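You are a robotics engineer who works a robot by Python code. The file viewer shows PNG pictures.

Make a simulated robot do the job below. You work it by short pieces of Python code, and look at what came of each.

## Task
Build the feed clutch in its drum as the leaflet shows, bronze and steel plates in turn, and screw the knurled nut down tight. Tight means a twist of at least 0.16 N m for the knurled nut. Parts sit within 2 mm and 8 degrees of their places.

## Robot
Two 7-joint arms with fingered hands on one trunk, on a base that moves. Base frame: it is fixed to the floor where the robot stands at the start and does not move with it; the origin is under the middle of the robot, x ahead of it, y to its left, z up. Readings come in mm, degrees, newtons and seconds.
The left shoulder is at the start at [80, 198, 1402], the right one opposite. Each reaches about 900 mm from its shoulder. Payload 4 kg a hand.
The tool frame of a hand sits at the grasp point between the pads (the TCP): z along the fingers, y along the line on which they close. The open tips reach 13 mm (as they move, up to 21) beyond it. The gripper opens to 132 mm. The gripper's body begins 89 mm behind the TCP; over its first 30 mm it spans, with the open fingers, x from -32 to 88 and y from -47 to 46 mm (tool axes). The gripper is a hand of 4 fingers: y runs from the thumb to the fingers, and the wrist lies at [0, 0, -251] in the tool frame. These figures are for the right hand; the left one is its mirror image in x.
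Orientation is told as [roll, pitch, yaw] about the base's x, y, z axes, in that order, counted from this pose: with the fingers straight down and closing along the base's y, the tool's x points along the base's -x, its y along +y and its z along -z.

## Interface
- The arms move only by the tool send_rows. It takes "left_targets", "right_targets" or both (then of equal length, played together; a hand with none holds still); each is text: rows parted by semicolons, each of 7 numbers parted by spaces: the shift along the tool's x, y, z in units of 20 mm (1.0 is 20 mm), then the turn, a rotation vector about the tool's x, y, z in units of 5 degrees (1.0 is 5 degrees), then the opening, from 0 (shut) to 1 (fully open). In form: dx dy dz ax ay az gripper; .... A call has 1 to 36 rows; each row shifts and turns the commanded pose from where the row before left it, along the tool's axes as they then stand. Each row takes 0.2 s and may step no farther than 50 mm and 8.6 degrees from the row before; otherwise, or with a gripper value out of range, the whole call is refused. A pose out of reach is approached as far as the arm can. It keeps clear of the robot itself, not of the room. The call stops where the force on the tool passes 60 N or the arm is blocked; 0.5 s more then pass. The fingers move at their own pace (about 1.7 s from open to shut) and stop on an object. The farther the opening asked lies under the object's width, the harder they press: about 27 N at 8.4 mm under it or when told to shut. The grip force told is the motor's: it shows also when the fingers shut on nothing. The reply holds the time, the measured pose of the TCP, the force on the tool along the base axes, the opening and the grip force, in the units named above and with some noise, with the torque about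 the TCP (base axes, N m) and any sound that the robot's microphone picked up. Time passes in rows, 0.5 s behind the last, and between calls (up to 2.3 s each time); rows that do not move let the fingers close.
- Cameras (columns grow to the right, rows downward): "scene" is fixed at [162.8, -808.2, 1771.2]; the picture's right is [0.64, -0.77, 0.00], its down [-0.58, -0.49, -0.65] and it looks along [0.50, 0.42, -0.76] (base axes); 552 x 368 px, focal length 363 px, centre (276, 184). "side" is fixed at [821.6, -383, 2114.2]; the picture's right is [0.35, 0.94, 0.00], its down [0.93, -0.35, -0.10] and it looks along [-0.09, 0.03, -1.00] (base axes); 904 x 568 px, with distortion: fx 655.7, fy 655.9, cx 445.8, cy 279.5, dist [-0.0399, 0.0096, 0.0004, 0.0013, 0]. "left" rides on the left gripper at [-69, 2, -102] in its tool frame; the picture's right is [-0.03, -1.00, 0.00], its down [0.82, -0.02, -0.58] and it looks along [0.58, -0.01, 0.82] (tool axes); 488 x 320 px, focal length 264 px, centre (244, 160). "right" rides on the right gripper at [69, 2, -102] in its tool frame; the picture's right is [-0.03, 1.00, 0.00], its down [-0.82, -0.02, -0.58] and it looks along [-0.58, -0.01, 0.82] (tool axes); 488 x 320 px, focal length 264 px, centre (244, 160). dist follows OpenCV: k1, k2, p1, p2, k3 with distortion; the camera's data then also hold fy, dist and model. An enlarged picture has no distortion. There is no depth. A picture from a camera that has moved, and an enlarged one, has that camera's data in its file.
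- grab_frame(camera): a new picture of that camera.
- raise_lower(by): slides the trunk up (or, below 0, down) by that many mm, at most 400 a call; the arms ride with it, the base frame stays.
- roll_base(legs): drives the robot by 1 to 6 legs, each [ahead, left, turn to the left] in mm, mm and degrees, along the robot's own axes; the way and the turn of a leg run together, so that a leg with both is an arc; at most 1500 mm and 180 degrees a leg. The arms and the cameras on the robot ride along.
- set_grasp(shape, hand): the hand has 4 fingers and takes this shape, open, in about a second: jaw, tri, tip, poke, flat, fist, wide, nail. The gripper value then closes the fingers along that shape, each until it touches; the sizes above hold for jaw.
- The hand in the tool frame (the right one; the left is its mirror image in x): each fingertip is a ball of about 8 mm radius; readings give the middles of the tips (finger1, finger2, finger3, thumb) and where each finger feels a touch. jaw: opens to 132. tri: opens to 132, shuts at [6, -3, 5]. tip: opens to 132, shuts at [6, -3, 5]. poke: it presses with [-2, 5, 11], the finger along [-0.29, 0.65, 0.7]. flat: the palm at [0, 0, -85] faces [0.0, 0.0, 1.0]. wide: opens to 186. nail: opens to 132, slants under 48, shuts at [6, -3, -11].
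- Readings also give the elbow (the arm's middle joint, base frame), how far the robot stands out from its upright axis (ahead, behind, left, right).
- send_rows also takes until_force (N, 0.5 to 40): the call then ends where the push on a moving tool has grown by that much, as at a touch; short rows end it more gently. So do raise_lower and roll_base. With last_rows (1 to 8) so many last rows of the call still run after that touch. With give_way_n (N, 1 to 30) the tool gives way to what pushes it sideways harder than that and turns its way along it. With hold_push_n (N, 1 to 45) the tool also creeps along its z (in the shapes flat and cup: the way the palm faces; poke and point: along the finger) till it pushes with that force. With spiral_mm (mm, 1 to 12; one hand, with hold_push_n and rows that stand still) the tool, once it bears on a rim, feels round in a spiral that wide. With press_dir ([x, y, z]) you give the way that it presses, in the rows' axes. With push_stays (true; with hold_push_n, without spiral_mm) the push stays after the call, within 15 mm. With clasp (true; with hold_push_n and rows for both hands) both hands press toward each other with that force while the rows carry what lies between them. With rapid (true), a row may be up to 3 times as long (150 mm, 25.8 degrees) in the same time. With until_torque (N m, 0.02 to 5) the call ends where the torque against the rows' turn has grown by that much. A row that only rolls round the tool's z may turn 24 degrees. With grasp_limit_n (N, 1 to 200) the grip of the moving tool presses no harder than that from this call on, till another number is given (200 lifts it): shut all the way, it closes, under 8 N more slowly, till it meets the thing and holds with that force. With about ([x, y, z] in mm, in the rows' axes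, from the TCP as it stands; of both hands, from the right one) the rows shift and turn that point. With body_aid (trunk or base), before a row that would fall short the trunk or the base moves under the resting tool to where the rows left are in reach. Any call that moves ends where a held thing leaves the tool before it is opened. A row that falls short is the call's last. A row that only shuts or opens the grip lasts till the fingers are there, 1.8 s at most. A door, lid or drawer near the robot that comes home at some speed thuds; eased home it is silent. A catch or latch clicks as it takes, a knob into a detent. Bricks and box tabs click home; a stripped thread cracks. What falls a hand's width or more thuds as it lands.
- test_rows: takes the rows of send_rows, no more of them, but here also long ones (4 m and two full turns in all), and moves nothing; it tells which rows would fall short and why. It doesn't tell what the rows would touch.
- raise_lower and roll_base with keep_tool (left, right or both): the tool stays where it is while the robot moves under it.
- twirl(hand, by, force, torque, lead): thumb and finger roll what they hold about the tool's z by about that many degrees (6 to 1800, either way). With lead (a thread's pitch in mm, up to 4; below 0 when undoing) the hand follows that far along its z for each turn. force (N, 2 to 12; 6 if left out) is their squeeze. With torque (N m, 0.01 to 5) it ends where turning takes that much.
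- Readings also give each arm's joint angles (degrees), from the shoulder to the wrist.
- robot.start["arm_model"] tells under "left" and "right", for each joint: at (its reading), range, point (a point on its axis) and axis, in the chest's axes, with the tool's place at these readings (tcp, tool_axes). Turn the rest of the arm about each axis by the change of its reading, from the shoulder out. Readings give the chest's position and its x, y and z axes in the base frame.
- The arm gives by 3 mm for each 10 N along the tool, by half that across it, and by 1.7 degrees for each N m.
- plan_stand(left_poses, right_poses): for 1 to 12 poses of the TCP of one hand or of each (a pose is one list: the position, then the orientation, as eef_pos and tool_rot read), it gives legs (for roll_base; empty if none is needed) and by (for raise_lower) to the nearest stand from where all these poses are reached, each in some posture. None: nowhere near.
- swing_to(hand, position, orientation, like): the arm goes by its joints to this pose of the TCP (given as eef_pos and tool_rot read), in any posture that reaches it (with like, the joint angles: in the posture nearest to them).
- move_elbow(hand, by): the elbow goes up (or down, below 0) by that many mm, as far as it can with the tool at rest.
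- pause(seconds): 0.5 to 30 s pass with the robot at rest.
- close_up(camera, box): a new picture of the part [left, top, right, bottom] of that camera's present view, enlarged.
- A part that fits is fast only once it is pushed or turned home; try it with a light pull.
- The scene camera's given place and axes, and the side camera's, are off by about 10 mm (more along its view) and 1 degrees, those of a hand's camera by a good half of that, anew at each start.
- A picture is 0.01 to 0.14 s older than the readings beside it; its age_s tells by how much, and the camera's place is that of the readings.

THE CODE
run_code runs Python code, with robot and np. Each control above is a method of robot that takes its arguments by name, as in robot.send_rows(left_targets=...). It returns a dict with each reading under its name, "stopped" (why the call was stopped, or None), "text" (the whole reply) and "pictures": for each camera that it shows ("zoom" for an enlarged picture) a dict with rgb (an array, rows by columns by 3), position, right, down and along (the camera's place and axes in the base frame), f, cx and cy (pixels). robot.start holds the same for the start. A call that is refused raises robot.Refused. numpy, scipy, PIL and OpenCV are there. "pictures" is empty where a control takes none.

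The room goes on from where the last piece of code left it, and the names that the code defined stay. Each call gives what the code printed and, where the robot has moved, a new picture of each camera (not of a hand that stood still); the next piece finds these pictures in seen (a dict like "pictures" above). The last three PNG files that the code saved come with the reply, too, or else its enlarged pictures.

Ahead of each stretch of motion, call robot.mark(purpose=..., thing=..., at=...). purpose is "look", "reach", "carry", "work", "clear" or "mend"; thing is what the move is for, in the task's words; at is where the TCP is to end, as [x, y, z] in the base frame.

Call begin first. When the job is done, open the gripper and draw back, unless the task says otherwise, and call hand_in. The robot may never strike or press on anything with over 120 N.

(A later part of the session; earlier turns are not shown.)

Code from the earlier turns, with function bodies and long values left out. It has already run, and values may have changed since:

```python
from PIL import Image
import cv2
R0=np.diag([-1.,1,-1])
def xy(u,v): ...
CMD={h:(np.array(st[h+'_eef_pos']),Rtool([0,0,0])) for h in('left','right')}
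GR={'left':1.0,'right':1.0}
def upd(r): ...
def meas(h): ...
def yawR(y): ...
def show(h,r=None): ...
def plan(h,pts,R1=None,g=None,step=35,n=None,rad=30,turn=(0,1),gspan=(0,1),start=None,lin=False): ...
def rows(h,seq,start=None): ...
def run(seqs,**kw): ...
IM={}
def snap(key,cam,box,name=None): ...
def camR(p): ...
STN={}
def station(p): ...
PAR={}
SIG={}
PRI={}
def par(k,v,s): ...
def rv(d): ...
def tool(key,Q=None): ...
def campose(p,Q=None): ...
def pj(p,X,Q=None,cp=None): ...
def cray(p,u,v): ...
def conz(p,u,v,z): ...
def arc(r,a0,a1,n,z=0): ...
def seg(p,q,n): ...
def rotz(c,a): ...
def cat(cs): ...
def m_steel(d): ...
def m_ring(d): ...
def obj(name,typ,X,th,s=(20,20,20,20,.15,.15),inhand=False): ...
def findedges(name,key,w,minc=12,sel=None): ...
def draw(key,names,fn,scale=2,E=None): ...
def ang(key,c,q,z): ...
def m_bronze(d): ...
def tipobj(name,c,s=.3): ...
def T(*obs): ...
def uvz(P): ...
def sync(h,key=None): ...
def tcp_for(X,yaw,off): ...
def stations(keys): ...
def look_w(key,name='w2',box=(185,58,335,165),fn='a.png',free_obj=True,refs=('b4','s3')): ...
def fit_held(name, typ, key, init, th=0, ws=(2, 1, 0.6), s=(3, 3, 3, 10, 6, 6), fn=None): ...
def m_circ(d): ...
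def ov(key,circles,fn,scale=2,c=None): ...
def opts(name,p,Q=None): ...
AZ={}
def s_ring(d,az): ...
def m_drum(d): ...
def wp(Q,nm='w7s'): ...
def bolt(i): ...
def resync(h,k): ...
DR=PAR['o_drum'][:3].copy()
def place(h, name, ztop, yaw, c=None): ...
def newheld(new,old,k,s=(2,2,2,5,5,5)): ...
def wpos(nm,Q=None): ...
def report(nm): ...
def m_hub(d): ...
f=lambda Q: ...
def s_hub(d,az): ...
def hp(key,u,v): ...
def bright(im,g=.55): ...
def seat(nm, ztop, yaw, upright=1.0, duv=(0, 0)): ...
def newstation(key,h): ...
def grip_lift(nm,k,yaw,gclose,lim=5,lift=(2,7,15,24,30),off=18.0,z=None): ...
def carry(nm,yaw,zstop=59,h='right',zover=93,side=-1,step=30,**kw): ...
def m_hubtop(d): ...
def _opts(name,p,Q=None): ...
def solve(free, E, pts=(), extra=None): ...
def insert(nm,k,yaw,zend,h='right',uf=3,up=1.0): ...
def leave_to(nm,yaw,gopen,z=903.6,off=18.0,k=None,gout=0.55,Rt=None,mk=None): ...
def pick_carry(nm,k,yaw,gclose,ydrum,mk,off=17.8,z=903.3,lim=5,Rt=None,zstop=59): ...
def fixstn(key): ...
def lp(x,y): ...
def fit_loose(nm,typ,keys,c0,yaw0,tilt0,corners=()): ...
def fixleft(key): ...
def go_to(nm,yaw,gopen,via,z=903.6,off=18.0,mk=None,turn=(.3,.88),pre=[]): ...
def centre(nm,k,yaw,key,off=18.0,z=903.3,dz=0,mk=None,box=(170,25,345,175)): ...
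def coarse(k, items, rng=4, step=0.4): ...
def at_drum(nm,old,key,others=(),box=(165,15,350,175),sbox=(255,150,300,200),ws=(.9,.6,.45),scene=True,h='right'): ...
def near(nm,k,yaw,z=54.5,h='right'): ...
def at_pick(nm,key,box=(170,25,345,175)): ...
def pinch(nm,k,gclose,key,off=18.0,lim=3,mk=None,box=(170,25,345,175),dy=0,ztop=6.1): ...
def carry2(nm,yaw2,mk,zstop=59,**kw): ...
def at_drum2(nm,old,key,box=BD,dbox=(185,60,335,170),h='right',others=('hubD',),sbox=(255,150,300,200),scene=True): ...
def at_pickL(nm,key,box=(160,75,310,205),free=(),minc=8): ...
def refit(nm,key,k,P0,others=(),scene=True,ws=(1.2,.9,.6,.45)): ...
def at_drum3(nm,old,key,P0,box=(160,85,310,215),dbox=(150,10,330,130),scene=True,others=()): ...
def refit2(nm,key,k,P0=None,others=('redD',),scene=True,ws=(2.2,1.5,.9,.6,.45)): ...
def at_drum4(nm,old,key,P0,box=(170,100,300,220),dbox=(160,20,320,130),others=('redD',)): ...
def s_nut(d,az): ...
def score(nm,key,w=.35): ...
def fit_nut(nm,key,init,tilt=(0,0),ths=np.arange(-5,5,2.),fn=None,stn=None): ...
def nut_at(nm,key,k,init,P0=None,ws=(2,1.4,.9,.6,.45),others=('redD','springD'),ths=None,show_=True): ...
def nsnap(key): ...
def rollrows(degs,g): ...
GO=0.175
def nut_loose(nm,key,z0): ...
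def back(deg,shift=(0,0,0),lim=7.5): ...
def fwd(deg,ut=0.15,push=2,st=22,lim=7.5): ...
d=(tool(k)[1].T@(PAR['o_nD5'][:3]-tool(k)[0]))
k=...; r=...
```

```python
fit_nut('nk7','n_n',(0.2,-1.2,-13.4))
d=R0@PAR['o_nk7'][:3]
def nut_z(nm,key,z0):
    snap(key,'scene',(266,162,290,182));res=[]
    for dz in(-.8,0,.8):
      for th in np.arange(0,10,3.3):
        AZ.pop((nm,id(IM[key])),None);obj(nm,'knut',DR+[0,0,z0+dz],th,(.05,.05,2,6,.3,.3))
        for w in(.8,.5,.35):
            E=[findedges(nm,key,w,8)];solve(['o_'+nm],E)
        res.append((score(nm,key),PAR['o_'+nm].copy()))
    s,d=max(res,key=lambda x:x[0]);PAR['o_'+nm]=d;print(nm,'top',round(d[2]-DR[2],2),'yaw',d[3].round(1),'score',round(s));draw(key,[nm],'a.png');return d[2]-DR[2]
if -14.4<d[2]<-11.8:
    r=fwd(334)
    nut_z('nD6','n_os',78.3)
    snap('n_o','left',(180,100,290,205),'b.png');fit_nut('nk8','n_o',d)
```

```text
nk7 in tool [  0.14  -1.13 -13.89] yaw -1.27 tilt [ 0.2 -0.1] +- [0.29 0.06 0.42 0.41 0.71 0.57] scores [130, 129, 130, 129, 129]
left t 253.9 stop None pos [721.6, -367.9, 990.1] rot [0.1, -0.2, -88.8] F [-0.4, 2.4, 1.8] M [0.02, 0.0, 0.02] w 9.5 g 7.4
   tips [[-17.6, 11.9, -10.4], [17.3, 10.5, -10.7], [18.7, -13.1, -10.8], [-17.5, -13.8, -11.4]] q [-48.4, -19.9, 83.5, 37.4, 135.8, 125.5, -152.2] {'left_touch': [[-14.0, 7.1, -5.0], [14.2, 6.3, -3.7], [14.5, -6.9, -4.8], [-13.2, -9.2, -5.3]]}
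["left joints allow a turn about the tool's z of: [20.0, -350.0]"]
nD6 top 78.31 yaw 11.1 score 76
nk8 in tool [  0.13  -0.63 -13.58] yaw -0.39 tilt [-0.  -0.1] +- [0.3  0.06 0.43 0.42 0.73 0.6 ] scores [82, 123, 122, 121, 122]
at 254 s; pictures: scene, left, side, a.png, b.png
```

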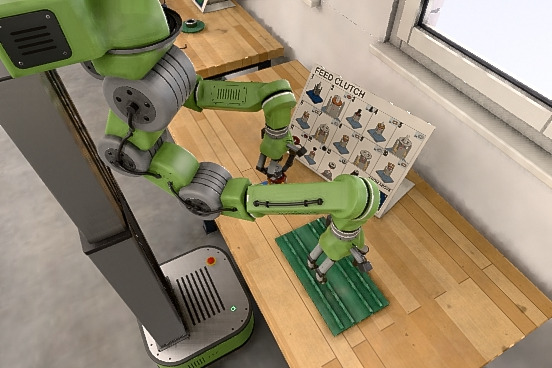

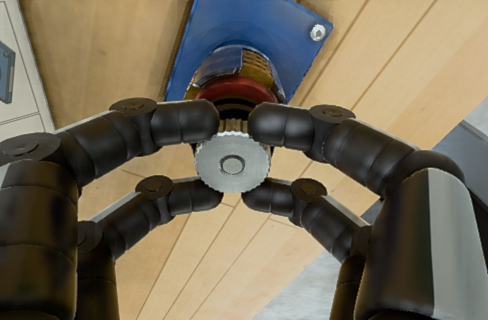

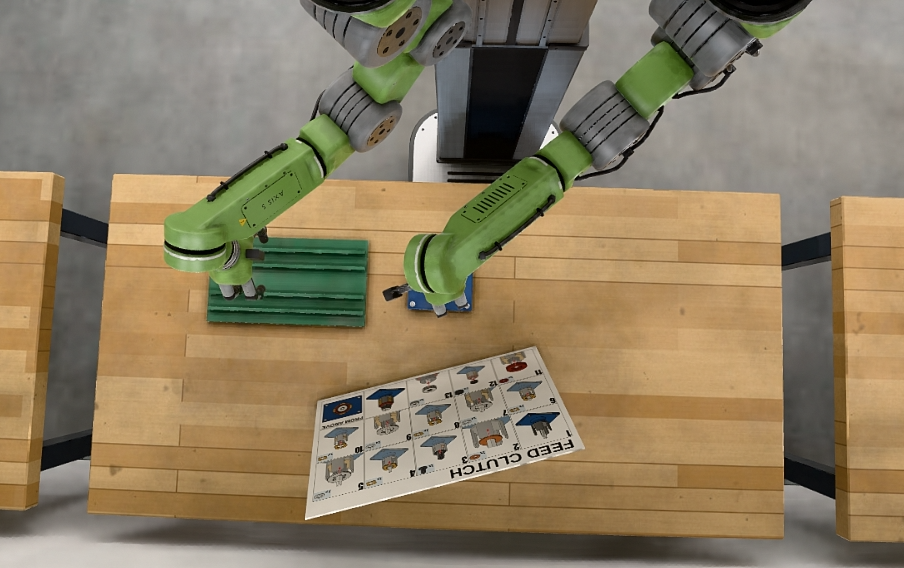

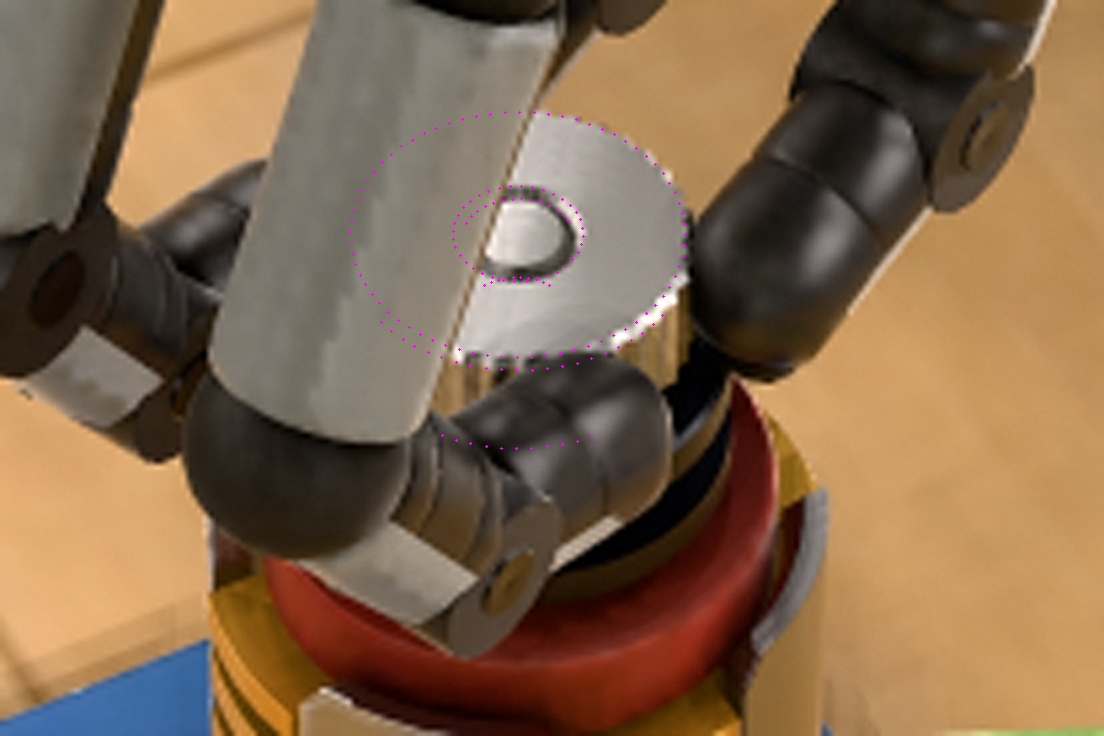

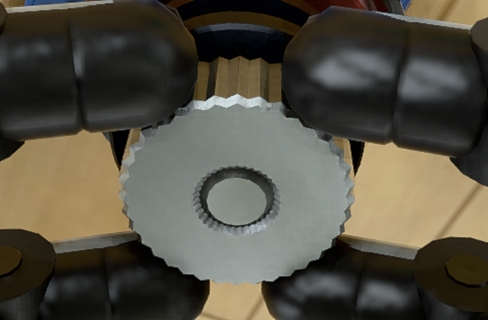

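```python
robot.mark(purpose='work',thing='knurled nut',at=[721.7,-368.6,987.7])
r=back(334,(0,0.2,1.7))
snap('n_p','left',(180,100,290,205));fit_nut('nk9','n_p',(0,-.6,-13.2))
d=R0@PAR['o_nk9'][:3];nut_z('nD7','n_ps',78.3)
if -14<d[2]<-11.8 and np.hypot(*r['left_contact_force'][:2])<7:
    r=fwd(334,ut=0.12)
    nut_z('nD8','n_qs',76.9)
    snap('n_q','left',(180,100,290,205),'b.png');fit_nut('nk10','n_q',d)
```

```text
left t 259.8 stop None pos [721.9, -370.0, 991.3] rot [-0.2, -0.1, -114.8] F [0.6, -0.6, -0.2] M [-0.02, 0.02, -0.01] w 9.8 g 7.2
   tips [[-17.6, 11.9, -10.4], [17.3, 10.5, -10.7], [17.9, -12.6, -10.1], [-18.1, -15.2, -10.5]] q [-48.2, 4.4, 26.8, 87.1, 105.1, 164.9, 150.8] {'left_touch': [[-14.1, 7.0, -4.7], [13.9, 5.8, -4.3], [12.9, -7.4, -5.6], [-12.5, -10.0, -4.6]]}
nk9 in tool [  0.02  -1.03 -12.6 ] yaw -4.31 tilt [ 0.1 -0.2] +- [0.28 0.06 0.41 0.41 0.71 0.57] scores [126, 126, 118, 124, 125]
nD7 top 78.37 yaw 1.2 score 119
left t 262.6 stop stopped in row 12 (left hand): the torque grew by the amount asked; the commanded pose is now the measured one pos [719.1, -369.8, 989.5] rot [0.0, 0.3, 48.9] F [-2.3, 0.3, 1.3] M [0.01, -0.06, -0.18] w 8.7 g 8.0
   tips [[-17.6, 11.9, -10.4], [18.6, 9.5, -11.2], [18.4, -11.8, -9.8], [-19.3, -13.8, -11.2]] q [-48.3, -12.0, 60.8, 60.5, 126.0, 140.5, -24.5] {'left_touch': [[-13.7, 6.6, -3.0], [14.6, 4.9, -4.9], [13.5, -7.4, -4.5], [-13.5, -9.3, -4.8]]}
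["left joints allow a turn about the tool's z of: [160.0, -210.0]"]
nD8 top 77.59 yaw 4.8 score 121
nk10 in tool [ -0.18  -1.09 -13.09] yaw -4.24 tilt [-0.1 -0.6] +- [0.3  0.06 0.43 0.41 0.72 0.55] scores [120, 122, 122, 77, 120]
at 263 s; pictures: scene, left, side, a.png, b.png
```

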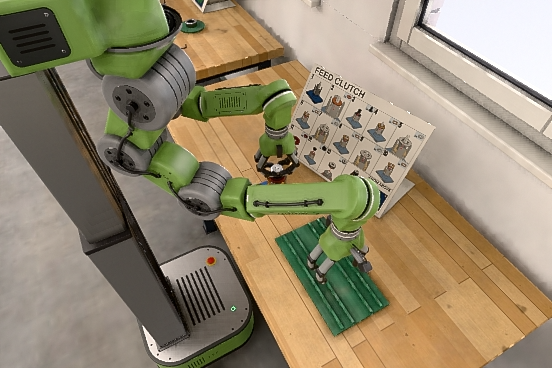

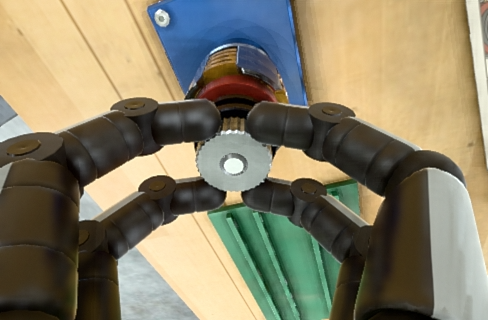

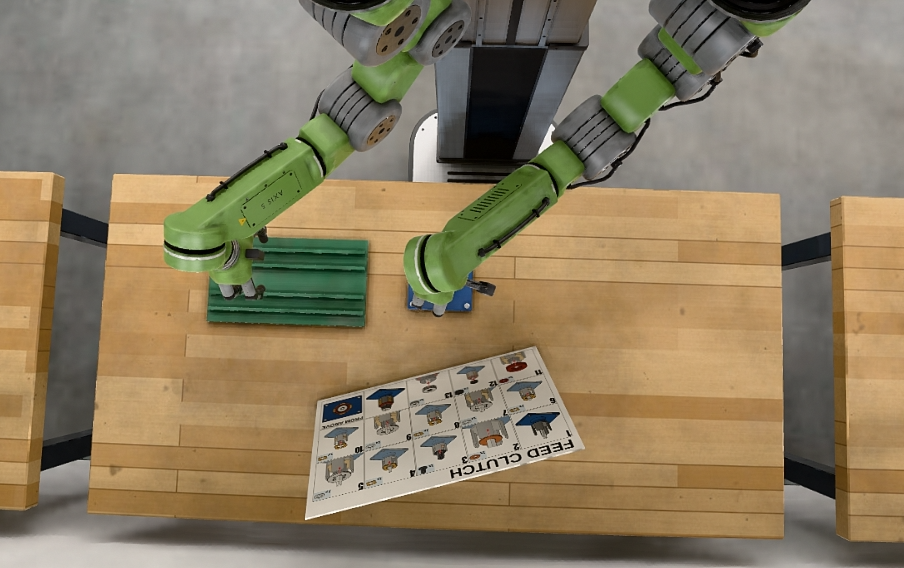

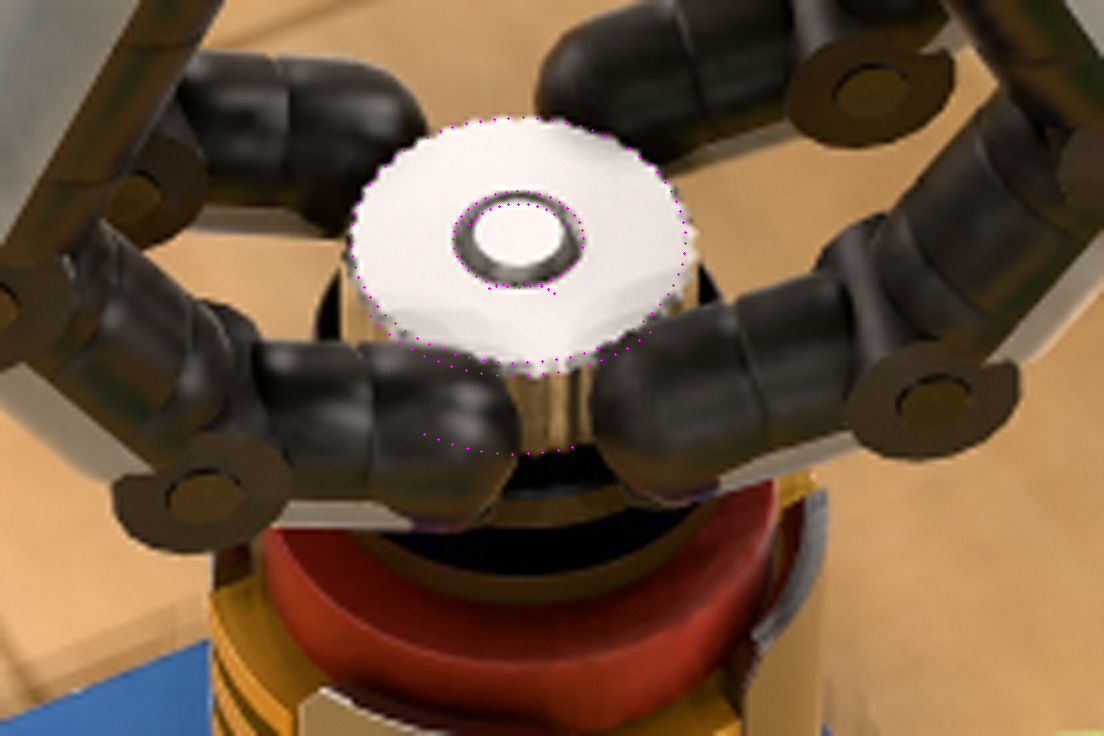

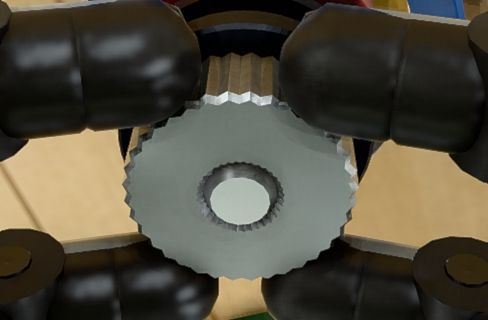

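```python
k=newstation('n_q','left');snap('n_qd','left',(160,10,320,130));snap('n_qs2','scene',(266,162,290,186))
SIG[k][:3]=1.5
X=DR+[0,0,77.6];P,R=STN[k];PAR[k][:3]=X-R@(R0@PAR['o_nk10'][:3])-P
obj('spr2','spring',PAR['o_springD'][:3],0,(.5,.5,2,.01,1,1));obj('red2','red',PAR['o_redD'][:3],PAR['o_redD'][3],(.4,.4,2,3,1,1))
obj('nD9','knut',X,0,(.05,.05,2,6,.3,.3));PAR['o_nD9'][3]=PRI['o_nD9'][3]=PAR['o_nk10'][3]+48.9
for w in(.8,.5,.4):
    E=[findedges('drum','n_qd',w,8),findedges('red2','n_qd',w,6),findedges('spr2','n_qd',w,6),findedges('red2','n_qs2',w,6),findedges('spr2','n_qs2',w,6),findedges('nD9','n_q',w*.7,4),findedges('nD9','n_qs2',w,8)]
    C=solve([k,'o_spr2','o_red2','o_nD9'],E)
for n_ in('spr2','red2','nD9'): print(n_,uvz(PAR['o_'+n_][:3]-DR),C['o_'+n_][:3])
Image.fromarray(bright(draw('n_qd',['drum','red2','spr2','nD9'],None,3),.5)).save('a.png')
Image.fromarray(bright(draw('n_qs2',['red2','spr2','nD9'],None,3),.5)).save('b.png')
snap('lf4','side',(384,388,410,404));snap('lf5','side',(366,388,412,416))
Image.fromarray(np.asarray(IM['lf5']['rgb']).astype(np.uint8)[::-1,::-1]).save('c.png')
```

```text
spr2 [-0.2  0.4 63.8] [0.16 0.14 0.19]
red2 [-0.3  0.1 47.1] [0.11 0.11 0.15]
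nD9 [-0.   0.  77.6] [0.04 0.04 0.09]
at 263 s; pictures: a.png, b.png, c.png
```

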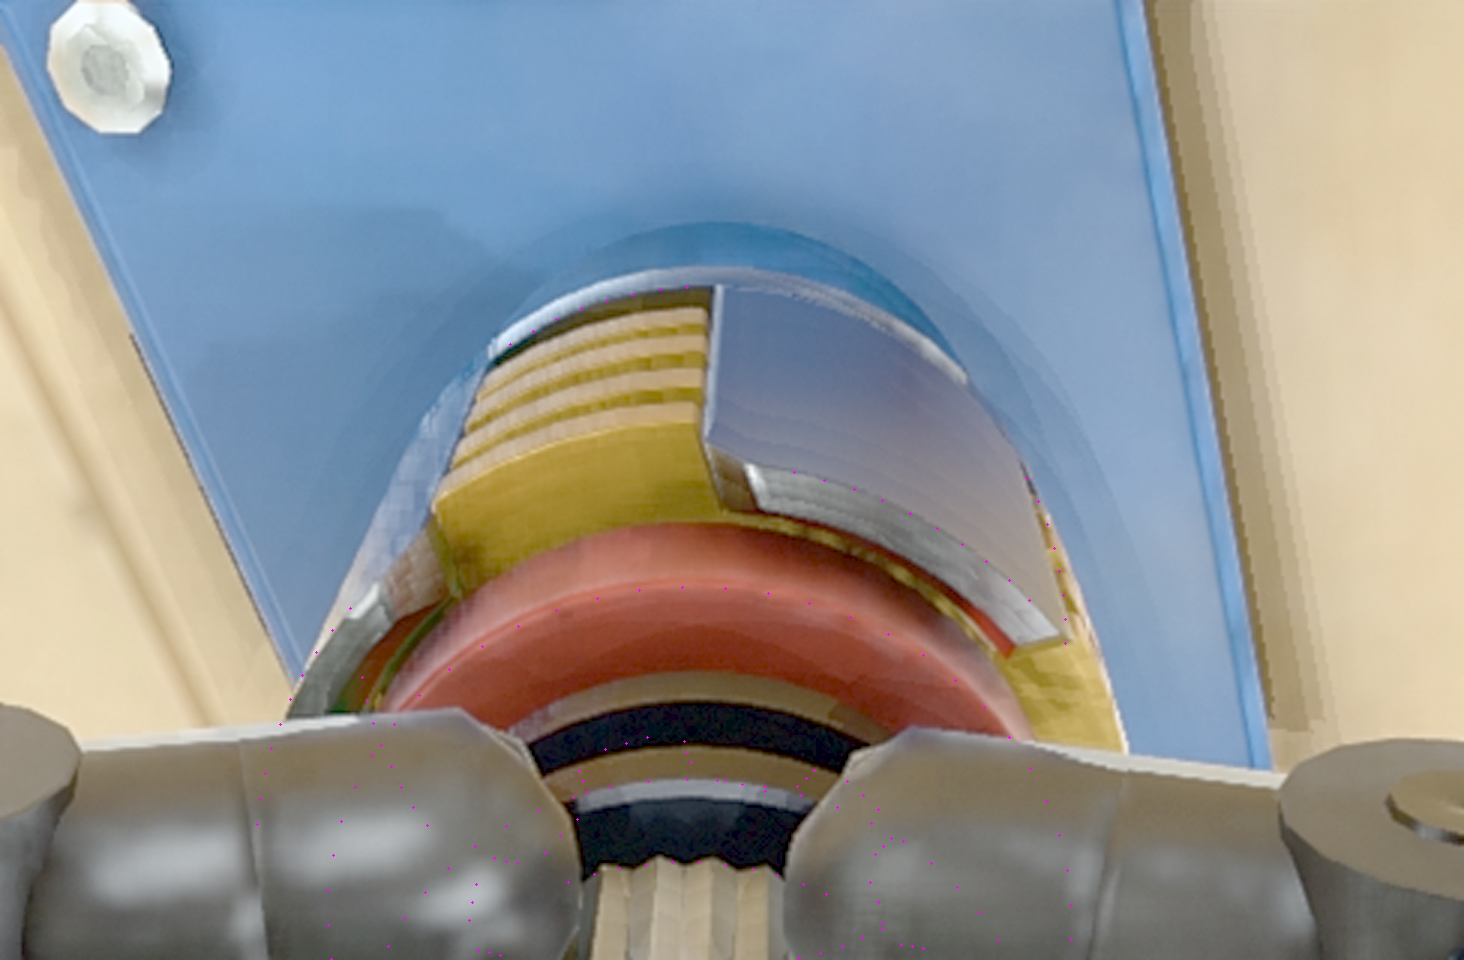

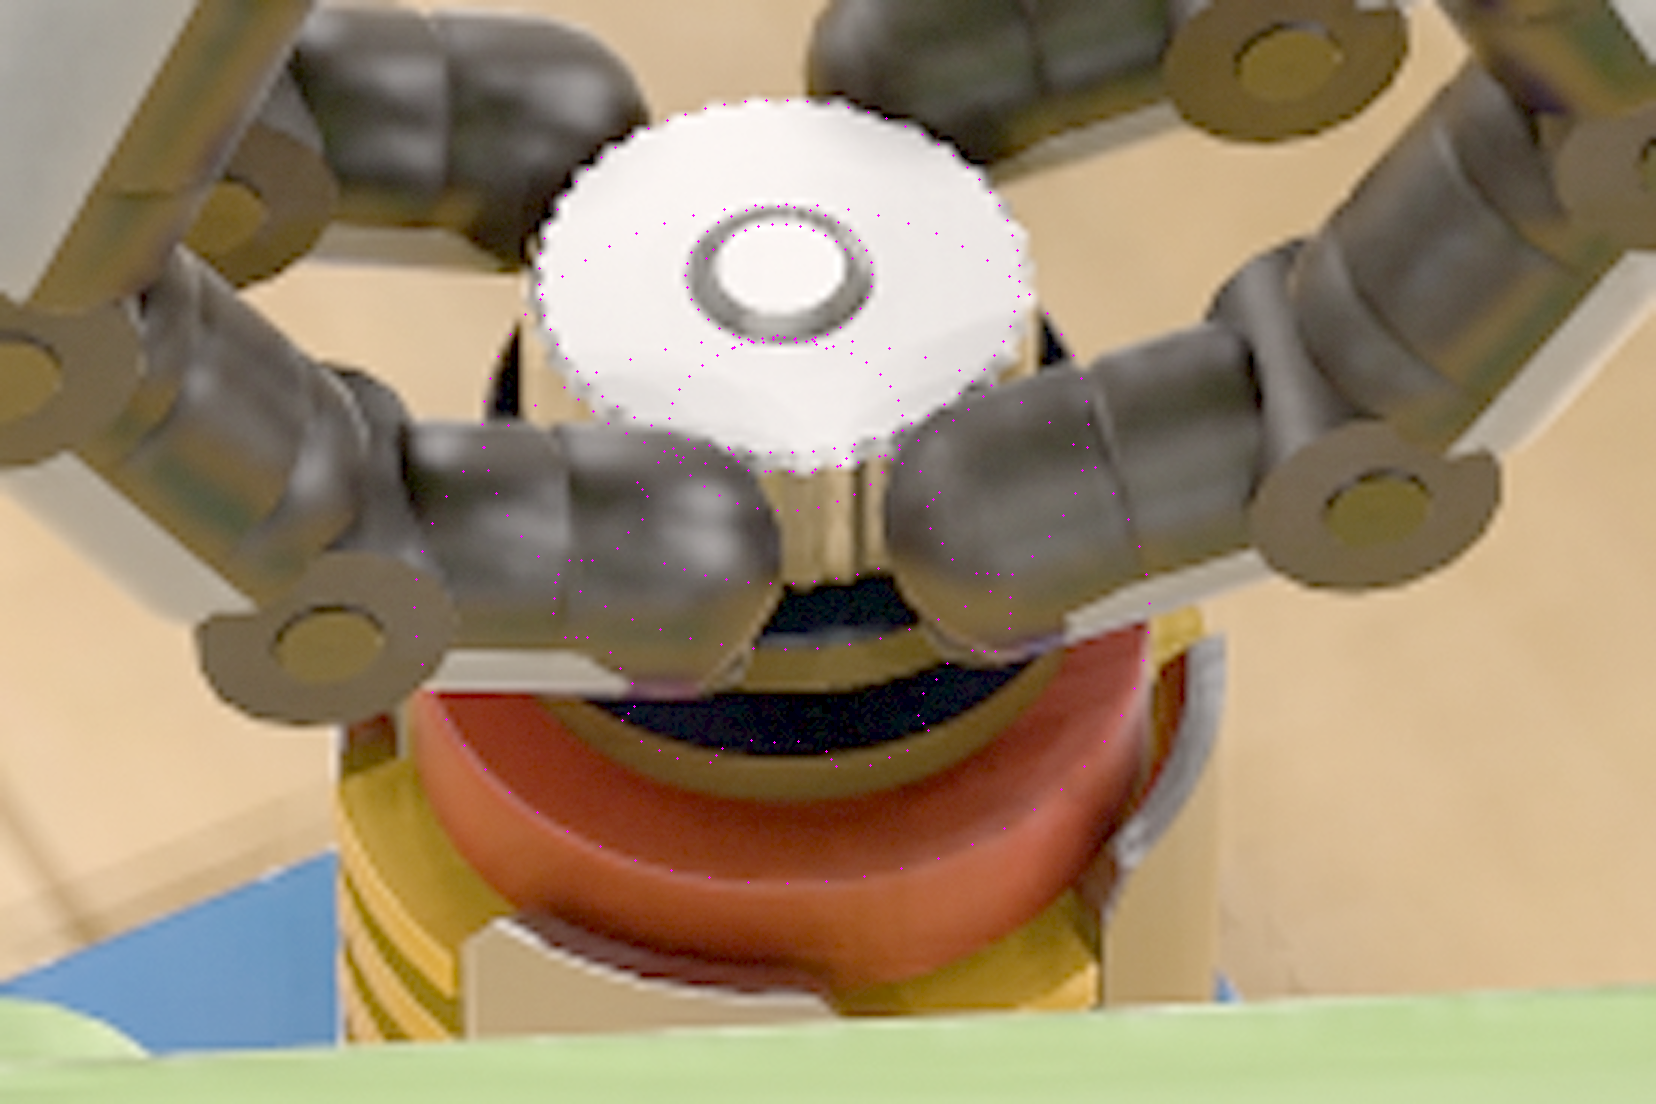

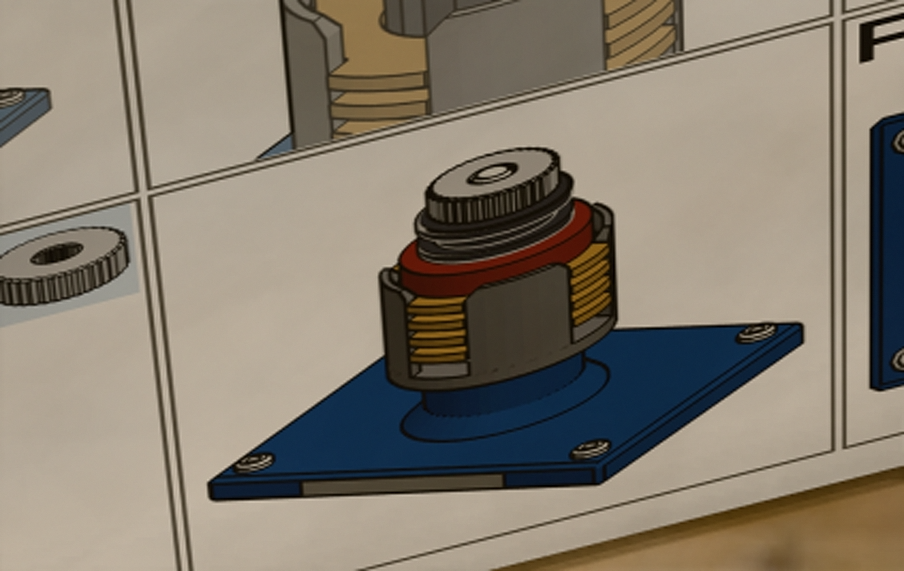

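```python
robot.mark(purpose='work',thing='knurled nut',at=list(meas('left')[0]))
log=[]
for i in range(3):
    r=upd(robot.send_rows(left_targets=rollrows([2.0],0)))
    log.append((r['left_tool_rot'][2],r['left_moment'][2],r['left_contact_force'],r['left_gripper_width'],r['stopped'],[l for l in r['text'].split('\n') if 'sound' in l.lower()]))
    print(log[-1])
    if r['left_moment'][2]>0.2: break
snap('n_r','left',(180,100,290,205),'b.png');fit_nut('nk11','n_r',R0@PAR['o_nk10'][:3])
```

```text
(47.6, 0.29, [-2.8, -0.2, -0.1], 8.4, None, [])
nk11 in tool [ -0.14  -1.03 -12.98] yaw -3.42 tilt [-0.3 -0.6] +- [0.28 0.06 0.4  0.42 0.71 0.54] scores [129, 131, 132, 131, 128]
at 263 s; pictures: scene, side, b.png
```

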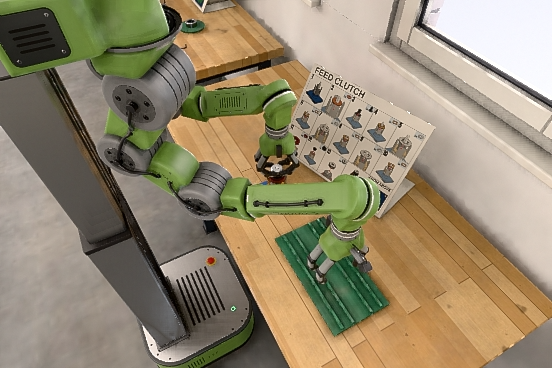

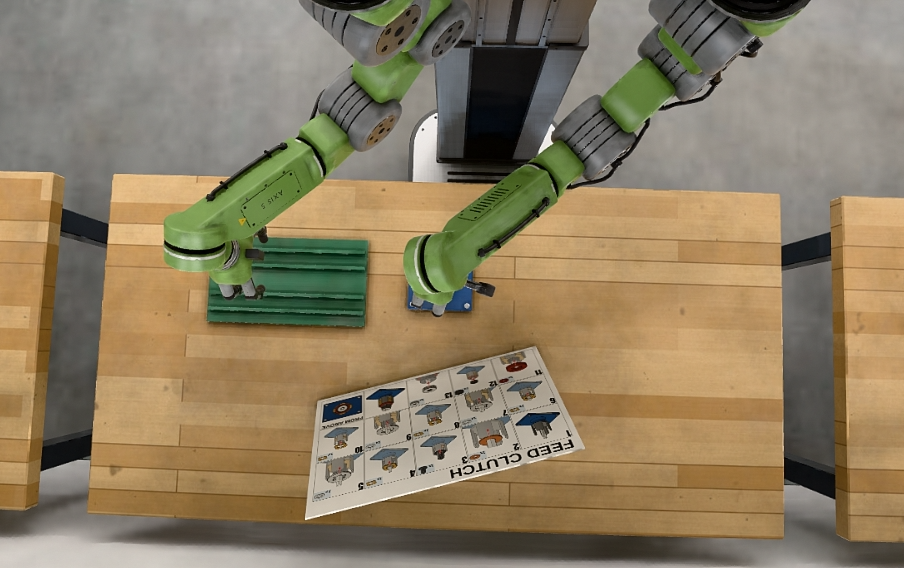

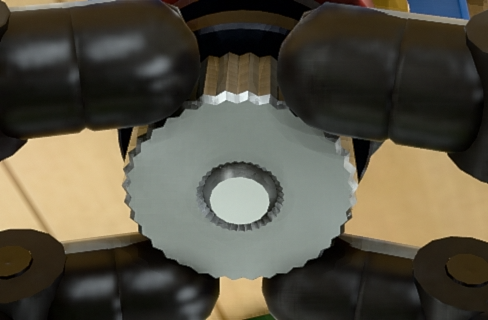

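```python
r=upd(robot.pause(seconds=0.8))
print(r['text'][:520])
snap('n_s','left',(180,100,290,205));fit_nut('nk12','n_s',R0@PAR['o_nk11'][:3])
nut_z('nD10','n_ss',77.6)
```

```text
t: 263.8
left_eef_pos: [719.1, -369.8, 989.6]
left_tool_rot: [0.3, 0.2, 47.6]
left_contact_force: [-2.1, 0.2, -0.4]
left_mean force: [-2.38, -0.68, 0.04]
left_moment: [-0.03, -0.01, 0.16]
left_gripper_width: 8.4
left_grasp_force: 7.5
left_shape: nail
left_fingertips: [[-17.6, 11.9, -10.4], [18.6, 9.5, -11.2], [18.4, -11.8, -9.8], [-19.3, -13.8, -11.2]]
left_touch: [[-13.6, 6.6, -2.3], [13.5, 5.6, -4.2], [14.3, -7.0, -4.1], [-14.2, -8.5, -5.0]]
left_joint angles: [-48.3, -12.0, 61.0, 60.3, 126.0, 140.5, -25.8]
left_
nk12 in tool [ -0.13  -1.04 -12.95] yaw -3.64 tilt [-0.2 -0.5] +- [0.29 0.06 0.42 0.41 0.71 0.55] scores [127, 128, 127, 118, 127]
nD10 top 77.62 yaw 4.2 score 121
at 264 s; pictures: scene, side, a.png
```

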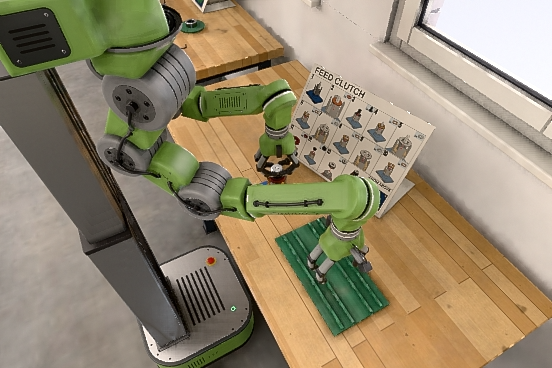

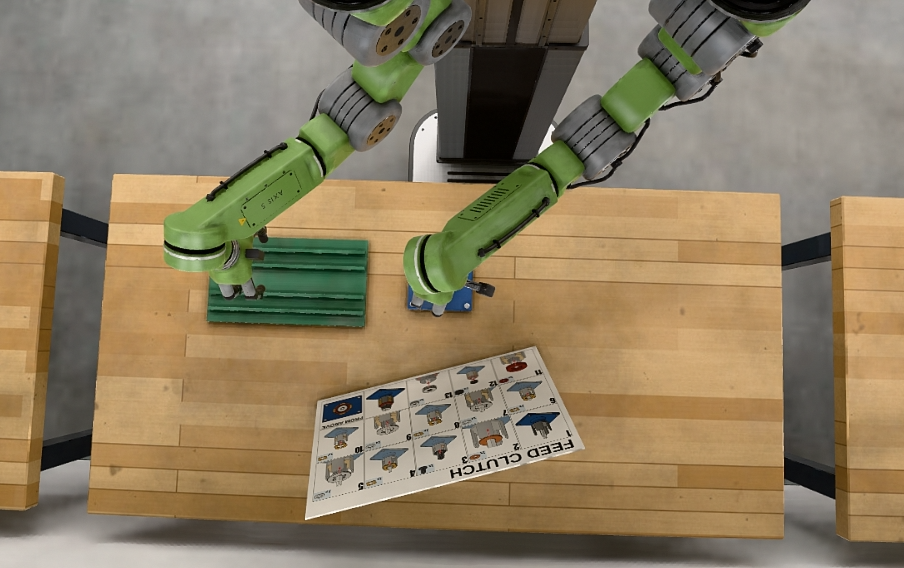

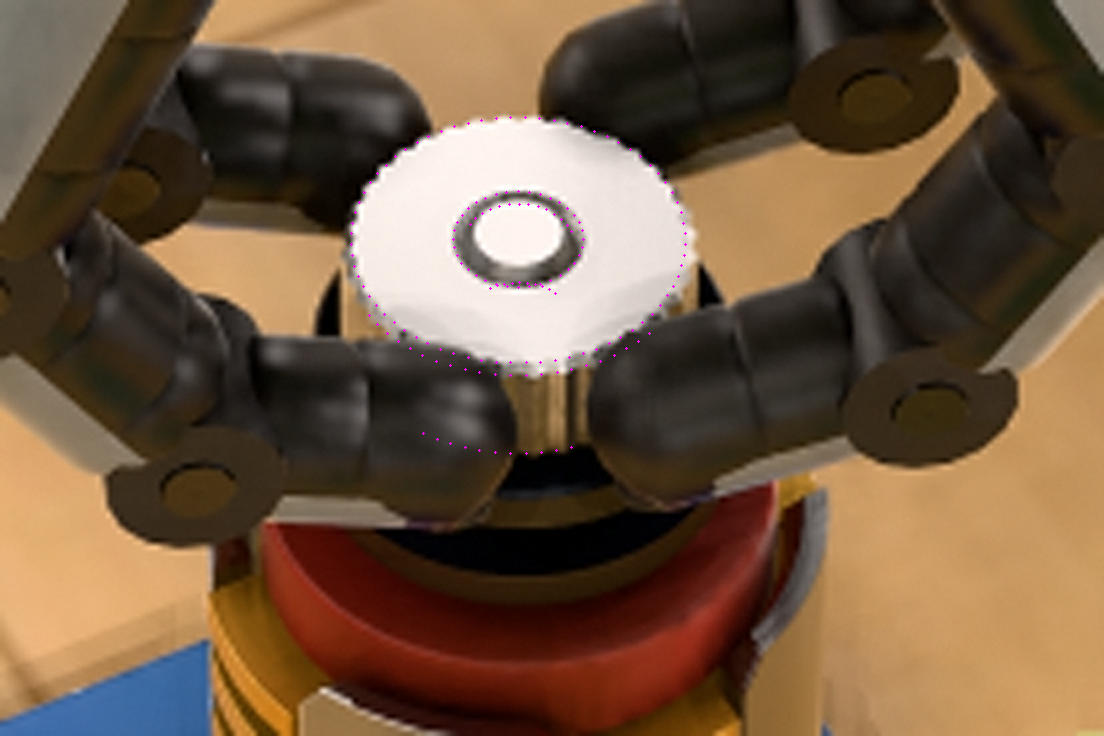

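```python
for i in range(3):
    r=upd(robot.send_rows(left_targets=rollrows([1.5,0],0)))
    print(r['left_tool_rot'][2],r['left_moment'],r['left_contact_force'],r['left_gripper_width'],r['stopped'],[l for l in r['text'].split('\n') if 'sound' in l.lower()])
    snap('n_t%d'%i,'left',(180,100,290,205));fit_nut('nk13_%d'%i,'n_t%d'%i,R0@PAR['o_nk12'][:3],ths=np.array([-4.,-2,0]))
    nut_z('nD11_%d'%i,'n_ts%d'%i,77.6)
    if r['left_moment'][2]>0.25: break
```

```text
46.1 [0.0, 0.0, 0.27] [-3.1, -0.8, 0.7] 8.3 None []
nk13_0 in tool [ -0.17  -1.02 -12.97] yaw -3.38 tilt [-0.5 -0.5] +- [0.29 0.06 0.42 0.42 0.74 0.57] scores [127, 128, 128]
nD11_0 top 77.6 yaw 2.8 score 116
at 264 s; pictures: scene, side, a.png
```

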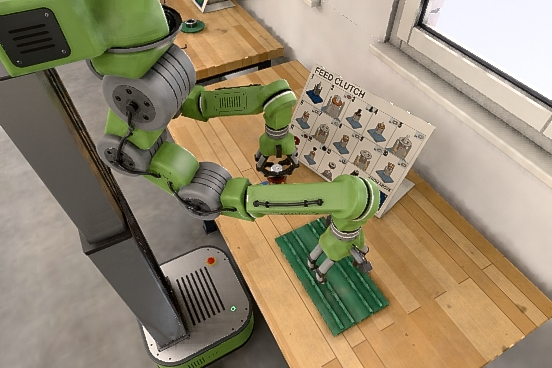

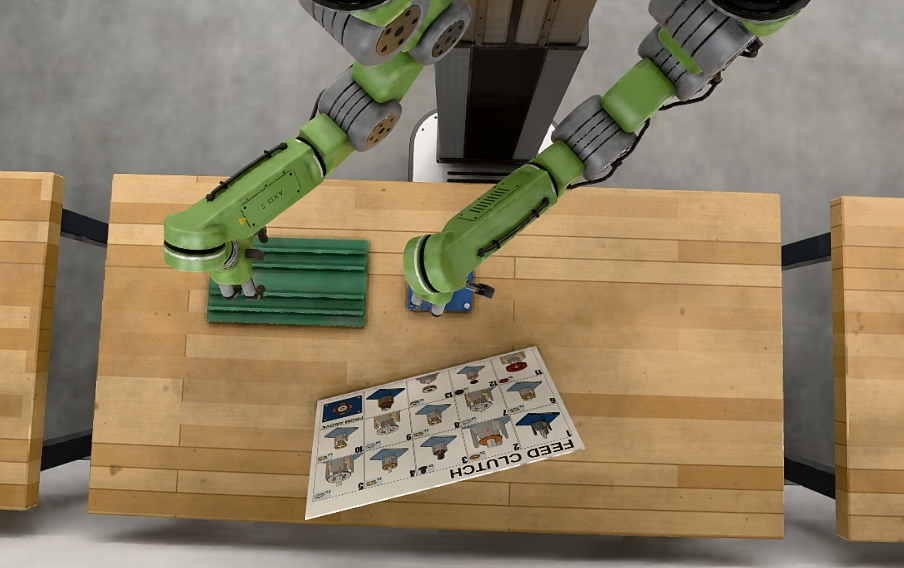

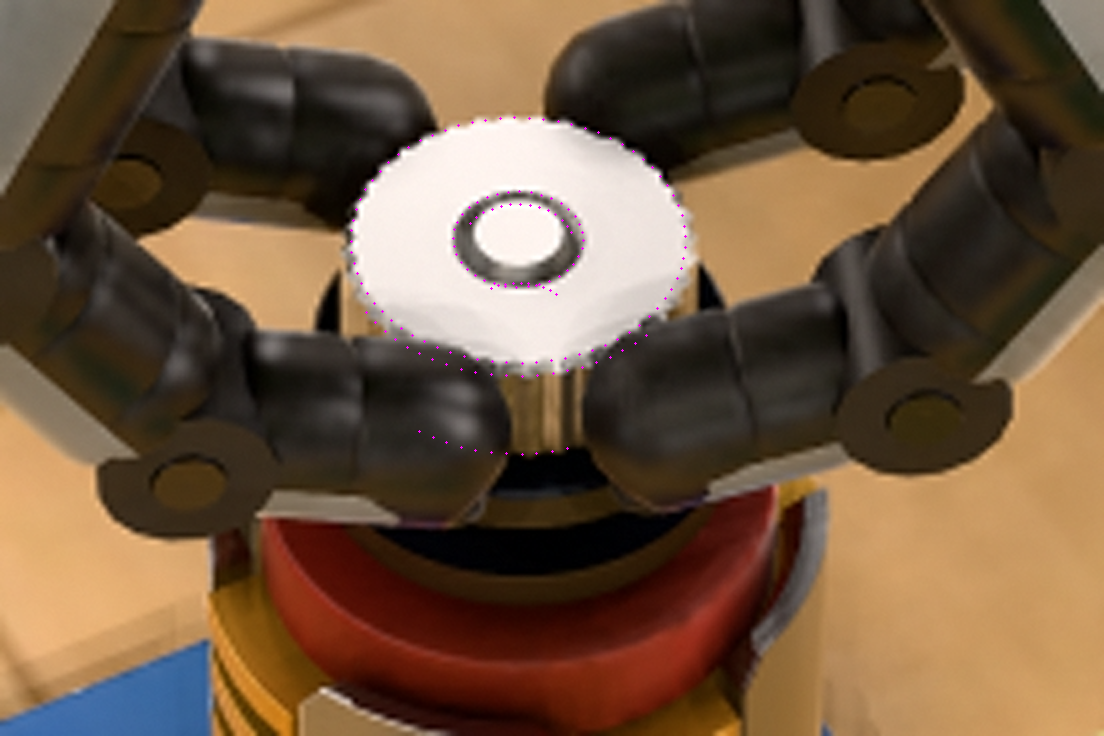

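```python
r=upd(robot.send_rows(left_targets=rollrows([2,2,0,0],0)))
print(r['left_tool_rot'][2],r['left_moment'],r['left_contact_force'],r['left_gripper_width'],r['stopped'],[l for l in r['text'].split('\n') if 'sound' in l.lower()])
snap('n_u','left',(180,100,290,205));fit_nut('nk14','n_u',R0@PAR['o_nk12'][:3],ths=np.array([-4.,-2,0,2]))
nut_z('nD12','n_us',77.6)
```

```text
42.1 [-0.02, 0.02, 0.27] [-1.9, -1.3, 0.0] 8.2 None []
nk14 in tool [ -0.17  -1.07 -12.92] yaw -3.28 tilt [-0.3 -0.4] +- [0.29 0.06 0.42 0.42 0.73 0.57] scores [124, 125, 126, 114]
nD12 top 77.6 yaw -1.0 score 119
at 265 s; pictures: scene, left, side, a.png
```

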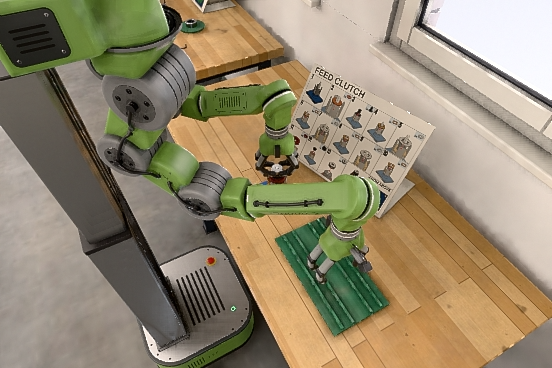

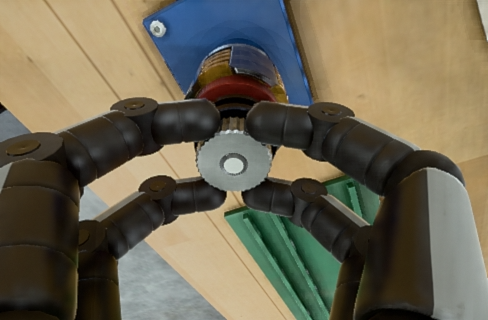

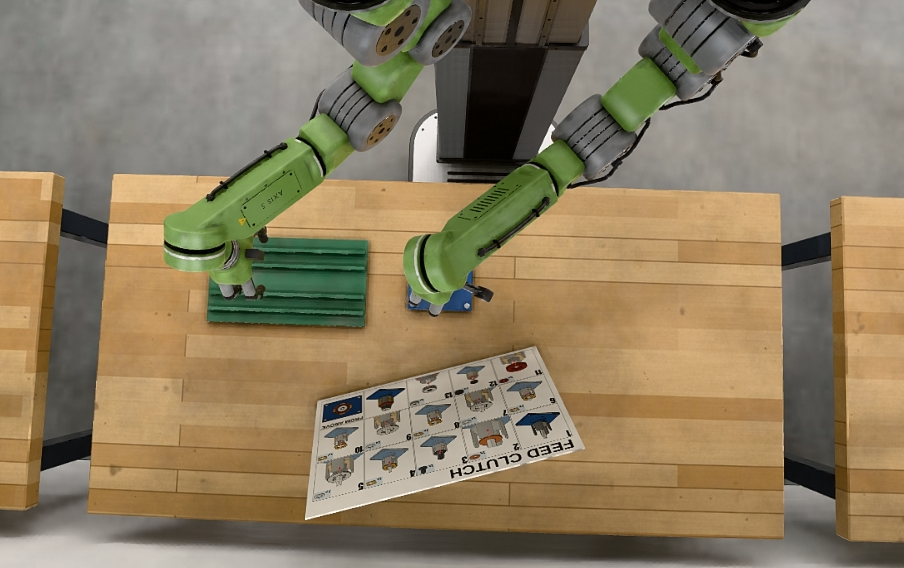

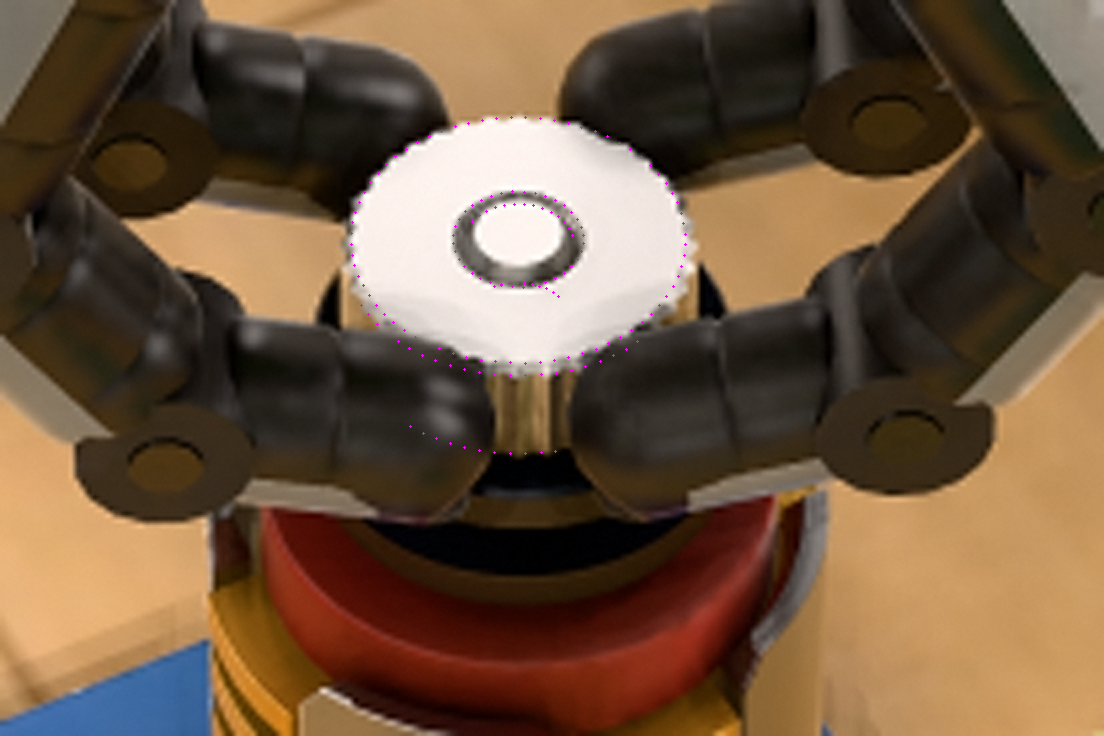

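```python
CMD['left']=meas('left');P,R=CMD['left'];GR['left']=0.3
Pe=np.r_[xy(70,770),1050]
sq=[(P,R,0.3)]+plan('left',[P+[0,0,55],Pe],yawR(67),g=0.7,step=40,rad=30,turn=(.3,1),gspan=(.45,1))
t=robot.test_rows(left_targets=rows('left',sq))['text'];print(len(sq),t)
print([np.round(uvz(s[0])).tolist() for s in sq])
assert 'every row is in reach' in t
robot.mark(purpose='clear',thing='knurled nut',at=list(Pe))
r=run({'left':sq},grasp_limit_n=200)
snap('f_s','scene',(262,162,294,188));snap('f_t','side',(418,262,462,300))
obj('nF','knut',DR+[0,0,77.6],-1,(1,1,2,6,3,3));obj('sF','spring',DR+[0,0,63.8],0,(1,1,2,.01,3,3))
for w in(.7,.5,.35):
    E=[findedges(n_,b,w,7) for n_ in('nF','sF') for b in('f_s','f_t')];solve(['o_nF','o_sF'],E)
for n_ in('nF','sF'): print(n_,uvz(PAR['o_'+n_][:3]-DR),PAR['o_'+n_][3:])
Image.fromarray(bright(cv2.resize(np.asarray(IM['f_s']['rgb']).astype(np.uint8),None,fx=2,fy=2,interpolation=cv2.INTER_CUBIC),.7)).save('a.png')
Image.fromarray(np.asarray(IM['f_t']['rgb']).astype(np.uint8)).save('b.png')
```

```text
8 every row is in reach
left fingertips at the last pose, as now bent (base frame): [[736.0, -205.0, 1059.0], [724.0, -239.0, 1060.0], [744.0, -248.0, 1059.0], [761.0, -215.0, 1060.0]]
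[[-69.0, 806.0, 990.0], [-69.0, 806.0, 1001.0], [-67.0, 805.0, 1029.0], [-38.0, 798.0, 1046.0], [-4.0, 789.0, 1047.0], [31.0, 780.0, 1048.0], [59.0, 773.0, 1050.0], [70.0, 770.0, 1050.0]]
left t 268.0 stop None pos [741.8, -227.0, 1049.8] rot [0.2, 0.3, 66.8] F [0.5, -0.2, 0.0] M [-0.02, 0.0, -0.02] w 86.9 g 0.0
   tips [[-18.3, 51.7, 5.3], [17.8, 52.8, 5.4], [18.1, -52.7, 5.0], [-18.8, -53.5, 4.9]] q [-35.3, -47.6, 85.1, 79.0, 111.6, 158.1, -34.1] {}
   err [ 2.8  0.4 -0.2]
nF [-0.1  0.  77.6] [-0.91  0.1   0.16]
sF [-0.   0.5 63.4] [-0.   -0.67  1.18]
at 268 s; pictures: scene, left, side, a.png, b.png
```

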